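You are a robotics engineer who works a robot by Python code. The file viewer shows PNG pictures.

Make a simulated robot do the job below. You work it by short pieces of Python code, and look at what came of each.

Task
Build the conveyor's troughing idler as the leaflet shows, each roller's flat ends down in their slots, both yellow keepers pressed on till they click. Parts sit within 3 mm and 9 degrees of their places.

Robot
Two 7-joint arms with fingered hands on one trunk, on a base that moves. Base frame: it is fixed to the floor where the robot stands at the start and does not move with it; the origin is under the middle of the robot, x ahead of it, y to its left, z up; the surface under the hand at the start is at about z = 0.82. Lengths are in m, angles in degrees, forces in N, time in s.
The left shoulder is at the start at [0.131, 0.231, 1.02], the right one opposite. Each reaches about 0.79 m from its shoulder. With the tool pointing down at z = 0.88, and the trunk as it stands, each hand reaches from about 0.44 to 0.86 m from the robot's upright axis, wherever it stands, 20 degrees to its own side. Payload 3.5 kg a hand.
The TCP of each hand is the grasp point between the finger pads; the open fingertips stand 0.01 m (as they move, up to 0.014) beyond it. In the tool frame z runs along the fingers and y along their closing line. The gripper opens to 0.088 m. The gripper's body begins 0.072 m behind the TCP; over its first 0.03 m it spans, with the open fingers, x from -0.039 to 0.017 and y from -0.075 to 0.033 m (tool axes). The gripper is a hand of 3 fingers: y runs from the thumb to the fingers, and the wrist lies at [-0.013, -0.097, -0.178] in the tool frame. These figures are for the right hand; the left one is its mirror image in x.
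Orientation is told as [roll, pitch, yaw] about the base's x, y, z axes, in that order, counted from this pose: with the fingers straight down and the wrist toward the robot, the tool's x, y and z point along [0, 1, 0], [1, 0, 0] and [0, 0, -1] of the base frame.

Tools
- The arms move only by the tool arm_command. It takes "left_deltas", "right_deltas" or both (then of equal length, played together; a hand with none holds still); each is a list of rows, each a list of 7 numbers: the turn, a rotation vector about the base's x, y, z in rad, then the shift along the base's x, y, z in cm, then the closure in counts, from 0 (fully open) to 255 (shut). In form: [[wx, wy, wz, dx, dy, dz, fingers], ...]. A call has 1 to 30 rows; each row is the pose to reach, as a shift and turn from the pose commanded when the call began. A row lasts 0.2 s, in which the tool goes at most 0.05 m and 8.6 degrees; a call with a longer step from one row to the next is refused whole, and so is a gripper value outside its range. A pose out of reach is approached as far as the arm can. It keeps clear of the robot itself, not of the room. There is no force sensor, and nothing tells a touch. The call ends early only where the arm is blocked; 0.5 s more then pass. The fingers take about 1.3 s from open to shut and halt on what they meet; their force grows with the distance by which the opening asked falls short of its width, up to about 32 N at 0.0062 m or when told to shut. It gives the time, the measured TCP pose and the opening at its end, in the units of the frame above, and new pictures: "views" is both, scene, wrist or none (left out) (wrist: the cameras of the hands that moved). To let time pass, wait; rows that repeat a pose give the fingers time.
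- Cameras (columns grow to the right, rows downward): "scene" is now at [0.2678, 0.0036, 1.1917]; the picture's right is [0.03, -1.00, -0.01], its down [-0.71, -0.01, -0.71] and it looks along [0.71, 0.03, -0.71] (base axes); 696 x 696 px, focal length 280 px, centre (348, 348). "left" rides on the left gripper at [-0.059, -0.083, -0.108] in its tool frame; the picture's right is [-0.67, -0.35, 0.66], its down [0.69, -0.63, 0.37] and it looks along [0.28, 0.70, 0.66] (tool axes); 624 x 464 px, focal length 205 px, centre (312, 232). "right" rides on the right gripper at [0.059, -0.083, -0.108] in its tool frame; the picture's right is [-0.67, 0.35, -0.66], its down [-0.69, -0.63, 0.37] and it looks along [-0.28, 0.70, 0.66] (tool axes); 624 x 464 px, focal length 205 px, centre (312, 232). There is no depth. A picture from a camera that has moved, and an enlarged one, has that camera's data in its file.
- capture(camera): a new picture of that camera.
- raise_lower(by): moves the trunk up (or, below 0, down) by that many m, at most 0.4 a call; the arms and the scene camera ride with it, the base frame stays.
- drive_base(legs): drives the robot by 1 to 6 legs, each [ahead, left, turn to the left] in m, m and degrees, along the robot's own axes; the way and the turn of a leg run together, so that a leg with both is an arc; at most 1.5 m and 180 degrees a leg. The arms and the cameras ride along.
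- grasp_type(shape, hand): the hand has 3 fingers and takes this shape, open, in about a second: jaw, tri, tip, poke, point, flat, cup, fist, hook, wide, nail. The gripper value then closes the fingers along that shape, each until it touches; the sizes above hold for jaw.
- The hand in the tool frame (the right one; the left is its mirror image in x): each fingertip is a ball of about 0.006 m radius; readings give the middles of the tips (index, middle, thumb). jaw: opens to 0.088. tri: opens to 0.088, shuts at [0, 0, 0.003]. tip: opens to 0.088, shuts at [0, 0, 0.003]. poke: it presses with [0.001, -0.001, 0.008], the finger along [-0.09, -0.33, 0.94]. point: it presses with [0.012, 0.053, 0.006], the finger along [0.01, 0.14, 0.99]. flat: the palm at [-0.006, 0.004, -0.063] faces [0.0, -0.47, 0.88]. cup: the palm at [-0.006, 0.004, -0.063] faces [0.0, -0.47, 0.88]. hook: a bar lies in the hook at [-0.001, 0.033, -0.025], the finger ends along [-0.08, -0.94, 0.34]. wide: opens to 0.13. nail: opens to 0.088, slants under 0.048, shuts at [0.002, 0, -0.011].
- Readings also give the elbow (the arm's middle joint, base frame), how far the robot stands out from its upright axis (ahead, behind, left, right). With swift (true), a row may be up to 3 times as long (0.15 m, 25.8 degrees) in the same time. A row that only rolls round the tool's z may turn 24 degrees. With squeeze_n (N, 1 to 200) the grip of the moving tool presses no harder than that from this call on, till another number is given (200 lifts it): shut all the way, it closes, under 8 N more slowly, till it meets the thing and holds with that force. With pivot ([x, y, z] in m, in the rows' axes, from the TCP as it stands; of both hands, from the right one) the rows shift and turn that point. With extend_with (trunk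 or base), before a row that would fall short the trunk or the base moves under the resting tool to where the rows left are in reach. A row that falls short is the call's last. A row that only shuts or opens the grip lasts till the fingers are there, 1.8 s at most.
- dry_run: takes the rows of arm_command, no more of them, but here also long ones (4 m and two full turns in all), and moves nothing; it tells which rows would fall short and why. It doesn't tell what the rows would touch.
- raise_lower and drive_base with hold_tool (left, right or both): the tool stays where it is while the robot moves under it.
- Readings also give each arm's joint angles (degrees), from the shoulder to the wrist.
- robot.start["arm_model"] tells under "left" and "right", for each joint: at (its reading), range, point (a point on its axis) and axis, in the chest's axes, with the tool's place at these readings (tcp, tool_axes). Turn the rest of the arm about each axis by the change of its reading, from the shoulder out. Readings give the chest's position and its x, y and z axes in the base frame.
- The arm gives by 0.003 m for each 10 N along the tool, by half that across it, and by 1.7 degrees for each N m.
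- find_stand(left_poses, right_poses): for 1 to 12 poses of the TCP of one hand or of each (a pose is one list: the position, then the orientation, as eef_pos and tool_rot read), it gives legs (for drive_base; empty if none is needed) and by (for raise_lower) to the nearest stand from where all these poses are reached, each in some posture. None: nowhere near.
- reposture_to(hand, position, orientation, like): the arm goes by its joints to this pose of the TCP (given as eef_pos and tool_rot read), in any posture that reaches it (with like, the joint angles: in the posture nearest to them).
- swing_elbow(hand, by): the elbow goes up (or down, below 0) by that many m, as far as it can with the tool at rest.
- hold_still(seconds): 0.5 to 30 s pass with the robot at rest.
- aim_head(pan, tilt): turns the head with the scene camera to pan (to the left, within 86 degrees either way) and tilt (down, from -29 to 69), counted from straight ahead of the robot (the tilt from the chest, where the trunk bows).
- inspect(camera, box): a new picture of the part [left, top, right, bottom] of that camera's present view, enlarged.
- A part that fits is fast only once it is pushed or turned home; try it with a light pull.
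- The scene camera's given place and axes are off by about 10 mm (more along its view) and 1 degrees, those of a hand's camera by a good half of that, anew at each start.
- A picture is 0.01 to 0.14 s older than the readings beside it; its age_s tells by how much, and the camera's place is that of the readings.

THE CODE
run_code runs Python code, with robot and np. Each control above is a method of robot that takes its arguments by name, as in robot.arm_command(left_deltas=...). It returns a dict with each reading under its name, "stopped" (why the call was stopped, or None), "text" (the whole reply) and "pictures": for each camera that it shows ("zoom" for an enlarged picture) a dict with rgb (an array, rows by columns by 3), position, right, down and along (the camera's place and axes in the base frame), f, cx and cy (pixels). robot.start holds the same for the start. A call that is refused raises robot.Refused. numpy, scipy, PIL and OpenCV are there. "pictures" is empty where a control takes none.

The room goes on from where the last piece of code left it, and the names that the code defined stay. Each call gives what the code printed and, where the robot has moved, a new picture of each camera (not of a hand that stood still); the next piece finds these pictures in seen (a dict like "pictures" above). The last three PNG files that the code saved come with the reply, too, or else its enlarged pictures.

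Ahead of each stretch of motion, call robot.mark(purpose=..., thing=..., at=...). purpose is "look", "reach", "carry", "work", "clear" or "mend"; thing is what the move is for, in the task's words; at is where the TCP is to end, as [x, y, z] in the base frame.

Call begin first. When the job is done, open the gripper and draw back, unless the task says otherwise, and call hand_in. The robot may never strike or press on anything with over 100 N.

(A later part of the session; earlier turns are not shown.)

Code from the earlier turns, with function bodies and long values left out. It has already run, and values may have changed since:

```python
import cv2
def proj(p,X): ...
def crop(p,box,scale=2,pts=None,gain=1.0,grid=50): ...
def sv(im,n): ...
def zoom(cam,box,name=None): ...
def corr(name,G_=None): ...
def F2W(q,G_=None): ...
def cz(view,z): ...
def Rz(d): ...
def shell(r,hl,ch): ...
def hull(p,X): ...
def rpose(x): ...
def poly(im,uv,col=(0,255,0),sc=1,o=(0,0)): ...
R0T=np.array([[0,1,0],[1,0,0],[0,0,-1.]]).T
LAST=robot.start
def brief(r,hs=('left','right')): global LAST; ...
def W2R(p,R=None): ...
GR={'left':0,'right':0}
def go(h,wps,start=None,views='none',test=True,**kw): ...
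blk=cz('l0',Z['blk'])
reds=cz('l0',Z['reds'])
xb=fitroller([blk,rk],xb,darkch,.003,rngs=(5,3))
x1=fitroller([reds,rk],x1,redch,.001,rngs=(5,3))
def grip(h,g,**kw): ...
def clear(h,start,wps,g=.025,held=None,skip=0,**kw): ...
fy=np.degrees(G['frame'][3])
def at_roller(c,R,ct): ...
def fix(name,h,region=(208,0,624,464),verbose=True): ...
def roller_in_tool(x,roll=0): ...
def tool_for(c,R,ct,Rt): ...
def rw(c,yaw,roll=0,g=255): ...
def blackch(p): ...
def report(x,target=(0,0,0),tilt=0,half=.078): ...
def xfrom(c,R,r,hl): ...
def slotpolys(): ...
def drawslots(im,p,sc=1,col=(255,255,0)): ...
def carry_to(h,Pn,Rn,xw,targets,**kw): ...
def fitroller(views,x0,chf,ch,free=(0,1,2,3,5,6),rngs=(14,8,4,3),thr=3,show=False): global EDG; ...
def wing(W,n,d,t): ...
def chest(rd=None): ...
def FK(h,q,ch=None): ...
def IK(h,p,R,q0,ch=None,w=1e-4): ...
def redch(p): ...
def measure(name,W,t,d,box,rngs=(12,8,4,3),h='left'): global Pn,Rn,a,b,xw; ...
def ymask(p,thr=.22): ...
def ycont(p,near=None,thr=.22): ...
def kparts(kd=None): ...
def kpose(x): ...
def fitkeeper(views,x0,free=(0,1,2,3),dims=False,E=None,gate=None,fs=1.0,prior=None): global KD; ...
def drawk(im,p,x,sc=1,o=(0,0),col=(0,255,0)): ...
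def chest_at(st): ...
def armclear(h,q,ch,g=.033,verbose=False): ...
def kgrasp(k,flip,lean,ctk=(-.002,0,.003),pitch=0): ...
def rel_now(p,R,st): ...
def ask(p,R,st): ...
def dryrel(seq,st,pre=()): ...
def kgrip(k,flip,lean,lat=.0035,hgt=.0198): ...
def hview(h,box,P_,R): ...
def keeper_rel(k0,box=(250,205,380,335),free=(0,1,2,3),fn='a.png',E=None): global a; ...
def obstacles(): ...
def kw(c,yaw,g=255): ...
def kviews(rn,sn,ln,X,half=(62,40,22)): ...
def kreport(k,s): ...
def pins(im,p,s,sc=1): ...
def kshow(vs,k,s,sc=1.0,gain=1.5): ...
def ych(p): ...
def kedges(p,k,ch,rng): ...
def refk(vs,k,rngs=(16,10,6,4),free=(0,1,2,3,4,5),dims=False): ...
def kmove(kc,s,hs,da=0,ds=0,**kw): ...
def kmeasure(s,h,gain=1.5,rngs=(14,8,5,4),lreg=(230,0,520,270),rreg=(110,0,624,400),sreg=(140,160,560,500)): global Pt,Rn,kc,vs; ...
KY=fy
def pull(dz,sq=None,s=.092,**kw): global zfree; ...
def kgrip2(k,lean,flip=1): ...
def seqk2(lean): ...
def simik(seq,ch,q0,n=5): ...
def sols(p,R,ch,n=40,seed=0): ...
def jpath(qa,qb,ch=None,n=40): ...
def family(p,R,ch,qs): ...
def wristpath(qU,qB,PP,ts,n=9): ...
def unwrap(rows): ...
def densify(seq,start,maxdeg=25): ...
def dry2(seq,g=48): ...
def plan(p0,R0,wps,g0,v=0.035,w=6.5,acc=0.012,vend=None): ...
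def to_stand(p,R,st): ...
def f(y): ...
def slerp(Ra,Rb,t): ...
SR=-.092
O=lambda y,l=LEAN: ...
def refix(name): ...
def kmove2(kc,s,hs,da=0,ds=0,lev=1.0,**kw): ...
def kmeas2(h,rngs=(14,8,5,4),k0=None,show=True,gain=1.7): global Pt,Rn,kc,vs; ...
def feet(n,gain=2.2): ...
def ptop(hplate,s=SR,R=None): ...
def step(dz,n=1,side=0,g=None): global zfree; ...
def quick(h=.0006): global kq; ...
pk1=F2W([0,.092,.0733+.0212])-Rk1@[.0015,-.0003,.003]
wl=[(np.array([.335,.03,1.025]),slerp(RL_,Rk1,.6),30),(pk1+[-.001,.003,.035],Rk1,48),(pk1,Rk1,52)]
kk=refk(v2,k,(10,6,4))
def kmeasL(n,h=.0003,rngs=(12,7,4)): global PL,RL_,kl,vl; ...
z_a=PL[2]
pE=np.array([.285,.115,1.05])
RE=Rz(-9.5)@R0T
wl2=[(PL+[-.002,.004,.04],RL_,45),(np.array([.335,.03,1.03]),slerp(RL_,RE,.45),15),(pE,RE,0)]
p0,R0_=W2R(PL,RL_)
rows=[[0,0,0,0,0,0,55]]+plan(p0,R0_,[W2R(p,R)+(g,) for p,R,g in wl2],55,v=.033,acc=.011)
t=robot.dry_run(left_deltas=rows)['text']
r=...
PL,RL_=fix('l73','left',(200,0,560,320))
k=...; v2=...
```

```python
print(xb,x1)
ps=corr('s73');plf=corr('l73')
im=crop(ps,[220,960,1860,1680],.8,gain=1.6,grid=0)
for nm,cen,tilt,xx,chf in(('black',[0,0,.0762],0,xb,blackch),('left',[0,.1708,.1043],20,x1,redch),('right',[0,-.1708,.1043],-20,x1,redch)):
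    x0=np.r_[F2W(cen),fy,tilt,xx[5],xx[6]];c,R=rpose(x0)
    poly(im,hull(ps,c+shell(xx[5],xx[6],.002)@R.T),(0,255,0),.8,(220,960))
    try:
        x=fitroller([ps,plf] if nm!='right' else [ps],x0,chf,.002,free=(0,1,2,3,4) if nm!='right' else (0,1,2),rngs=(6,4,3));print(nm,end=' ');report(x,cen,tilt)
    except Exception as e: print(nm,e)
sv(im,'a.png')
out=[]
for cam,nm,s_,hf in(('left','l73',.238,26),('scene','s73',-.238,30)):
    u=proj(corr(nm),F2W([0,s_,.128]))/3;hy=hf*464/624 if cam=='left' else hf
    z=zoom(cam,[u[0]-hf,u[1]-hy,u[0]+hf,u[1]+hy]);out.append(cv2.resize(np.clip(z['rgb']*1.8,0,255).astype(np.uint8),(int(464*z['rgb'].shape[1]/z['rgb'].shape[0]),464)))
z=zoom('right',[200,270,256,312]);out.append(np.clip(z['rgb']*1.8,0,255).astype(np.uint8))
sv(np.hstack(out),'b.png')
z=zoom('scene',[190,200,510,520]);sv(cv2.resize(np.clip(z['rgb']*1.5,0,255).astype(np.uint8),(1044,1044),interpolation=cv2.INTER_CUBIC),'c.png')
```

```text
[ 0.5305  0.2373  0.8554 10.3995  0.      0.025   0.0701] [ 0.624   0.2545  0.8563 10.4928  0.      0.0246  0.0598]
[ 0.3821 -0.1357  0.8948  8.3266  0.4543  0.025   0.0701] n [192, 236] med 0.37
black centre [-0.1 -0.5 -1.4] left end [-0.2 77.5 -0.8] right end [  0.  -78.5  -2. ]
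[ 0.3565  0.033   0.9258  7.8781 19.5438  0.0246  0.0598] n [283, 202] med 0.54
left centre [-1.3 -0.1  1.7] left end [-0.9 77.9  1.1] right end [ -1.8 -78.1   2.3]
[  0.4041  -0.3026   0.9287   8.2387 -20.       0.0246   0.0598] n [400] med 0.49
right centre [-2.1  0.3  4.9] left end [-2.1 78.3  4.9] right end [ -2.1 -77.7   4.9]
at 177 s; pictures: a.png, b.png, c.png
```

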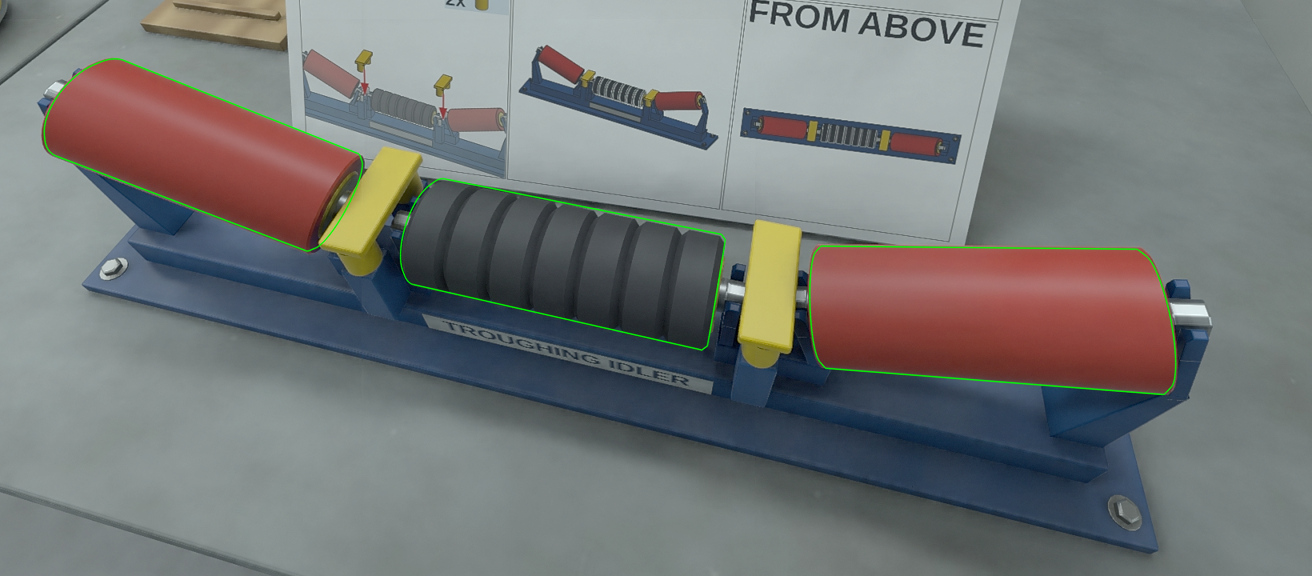

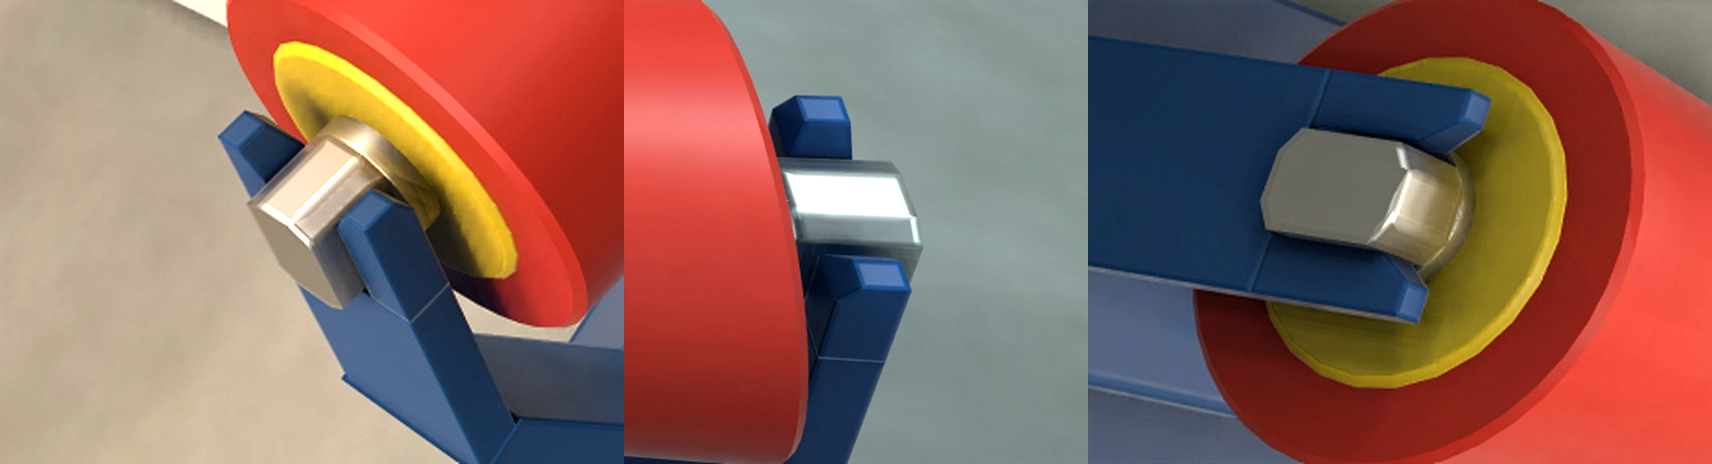

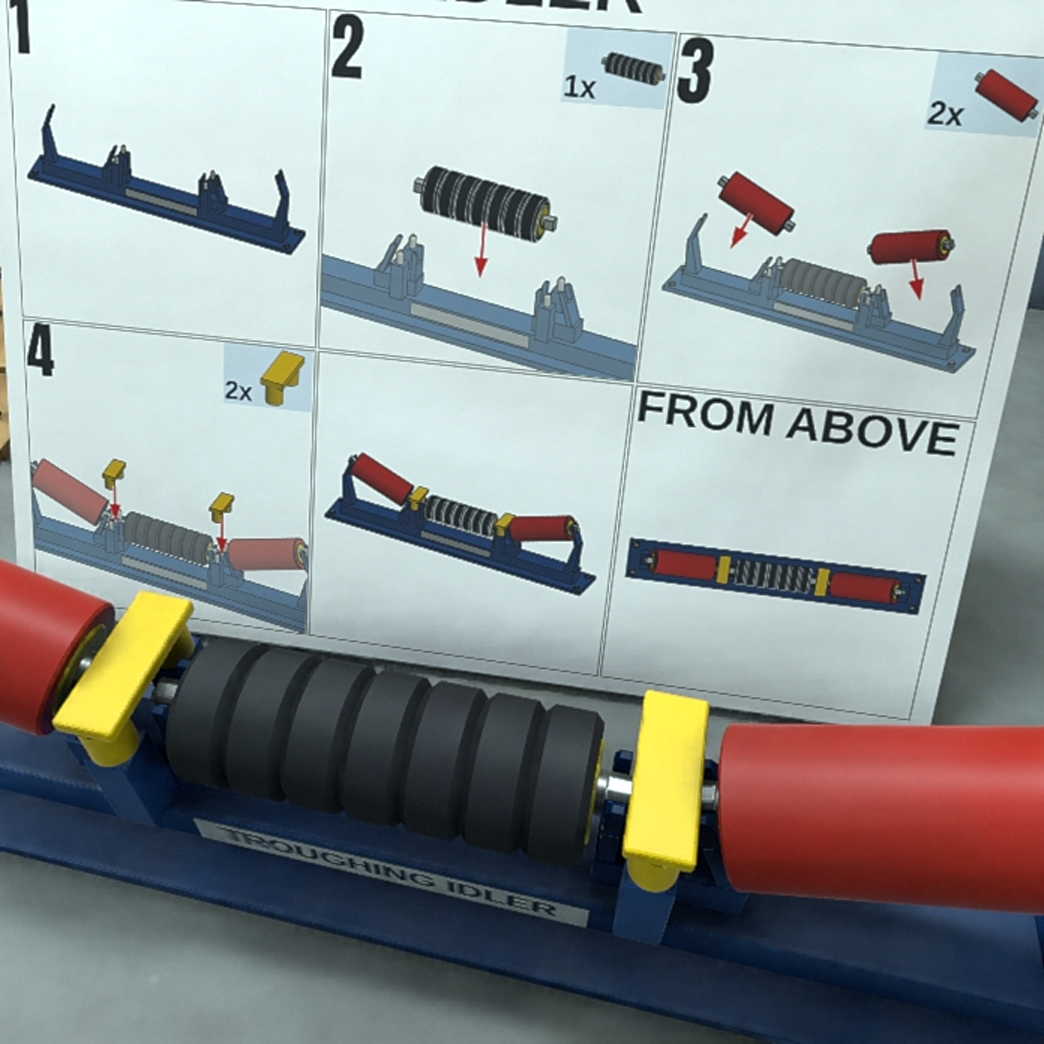

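```python
Pt,Rn=fix('r73','right',(104,200,416,464));pr=corr('r73')
for nm,cen,tilt,vv in(('right',[0,-.1708,.1043],-20,[ps,plf,pr]),('left',[0,.1708,.1043],20,[ps,plf])):
    x0=np.r_[F2W(cen),fy,tilt,.025,.06]
    x=fitroller(vv,x0,redch,.001,free=(0,1,2,3,4,5,6),rngs=(8,5,3));print(nm,end=' ');report(x,cen,tilt)
x0=np.r_[F2W([0,0,.0762]),fy,0,.025,.07];x=fitroller([ps,plf],x0,blackch,.002,free=(0,1,2,3,4,5,6),rngs=(6,4,3));report(x,[0,0,.0762],0)
c,R=rpose(np.r_[F2W([0,-.1708,.1043]),fy,-20,0,0]);out=[]
for nm,cam,hf in(('r73','right',52),('l73','left',52)):
    u=proj(corr(nm),c if cam=='right' else F2W([0,-.125,.088]))/3;u=np.clip(u,[hf,39],[624-hf,464-39]);z=cz(nm,dict(zoom(cam,[u[0]-hf,u[1]-39,u[0]+hf,u[1]+39]),cam=cam))
    im=crop(z,[0,0,700,700],1.2,gain=1.8,grid=0);poly(im,hull(z,c+shell(.025,.06,.001)@R.T),(0,255,0),1.2);out.append(im)
sv(np.hstack(out),'a.png')
```

```text
r73 39 38
fix r73 38 rms 0.21 dv [-0.5 -1.7 -0.5] [ 0.4071 -0.4001  1.0723] [-21.92  -0.39 164.62]
[  0.4072  -0.304    0.9239   8.1943 -20.0415   0.0251   0.0605] n [401, 87, 170] med 0.29
right centre [ 0.8  0.2 -0.4] left end [ 0.8 78.2 -0.4] right end [  0.7 -77.8  -0.3]
[ 0.3577  0.0334  0.9237  7.9562 19.8259  0.0251  0.0607] n [291, 233] med 0.25
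left centre [-0.2 -0.7 -0.4] left end [ 0.2 77.3 -0.7] right end [ -0.5 -78.7  -0.2]
[ 0.3818 -0.1356  0.8954  8.3158  0.3623  0.0249  0.0697] n [196, 234] med 0.28
centre [-0.4 -0.4 -0.8] left end [-0.5 77.6 -0.3] right end [ -0.3 -78.4  -1.3]
at 177 s; pictures: a.png
```

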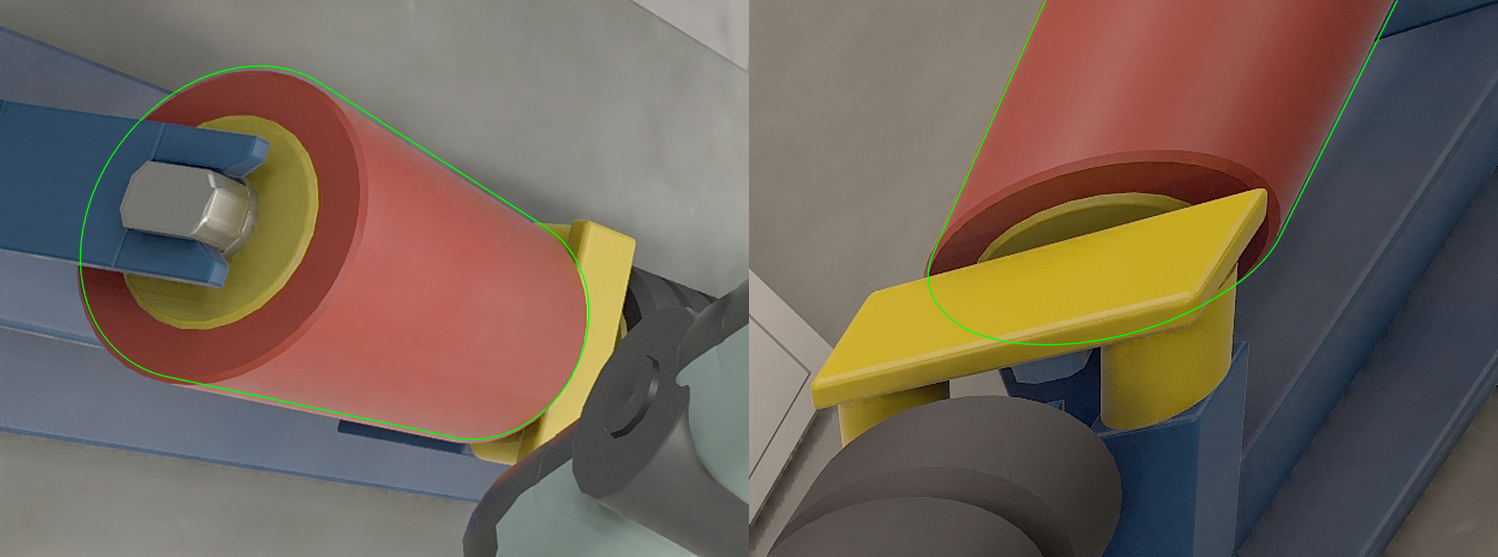

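Request:
hand_in()

```text
Handed in.
```

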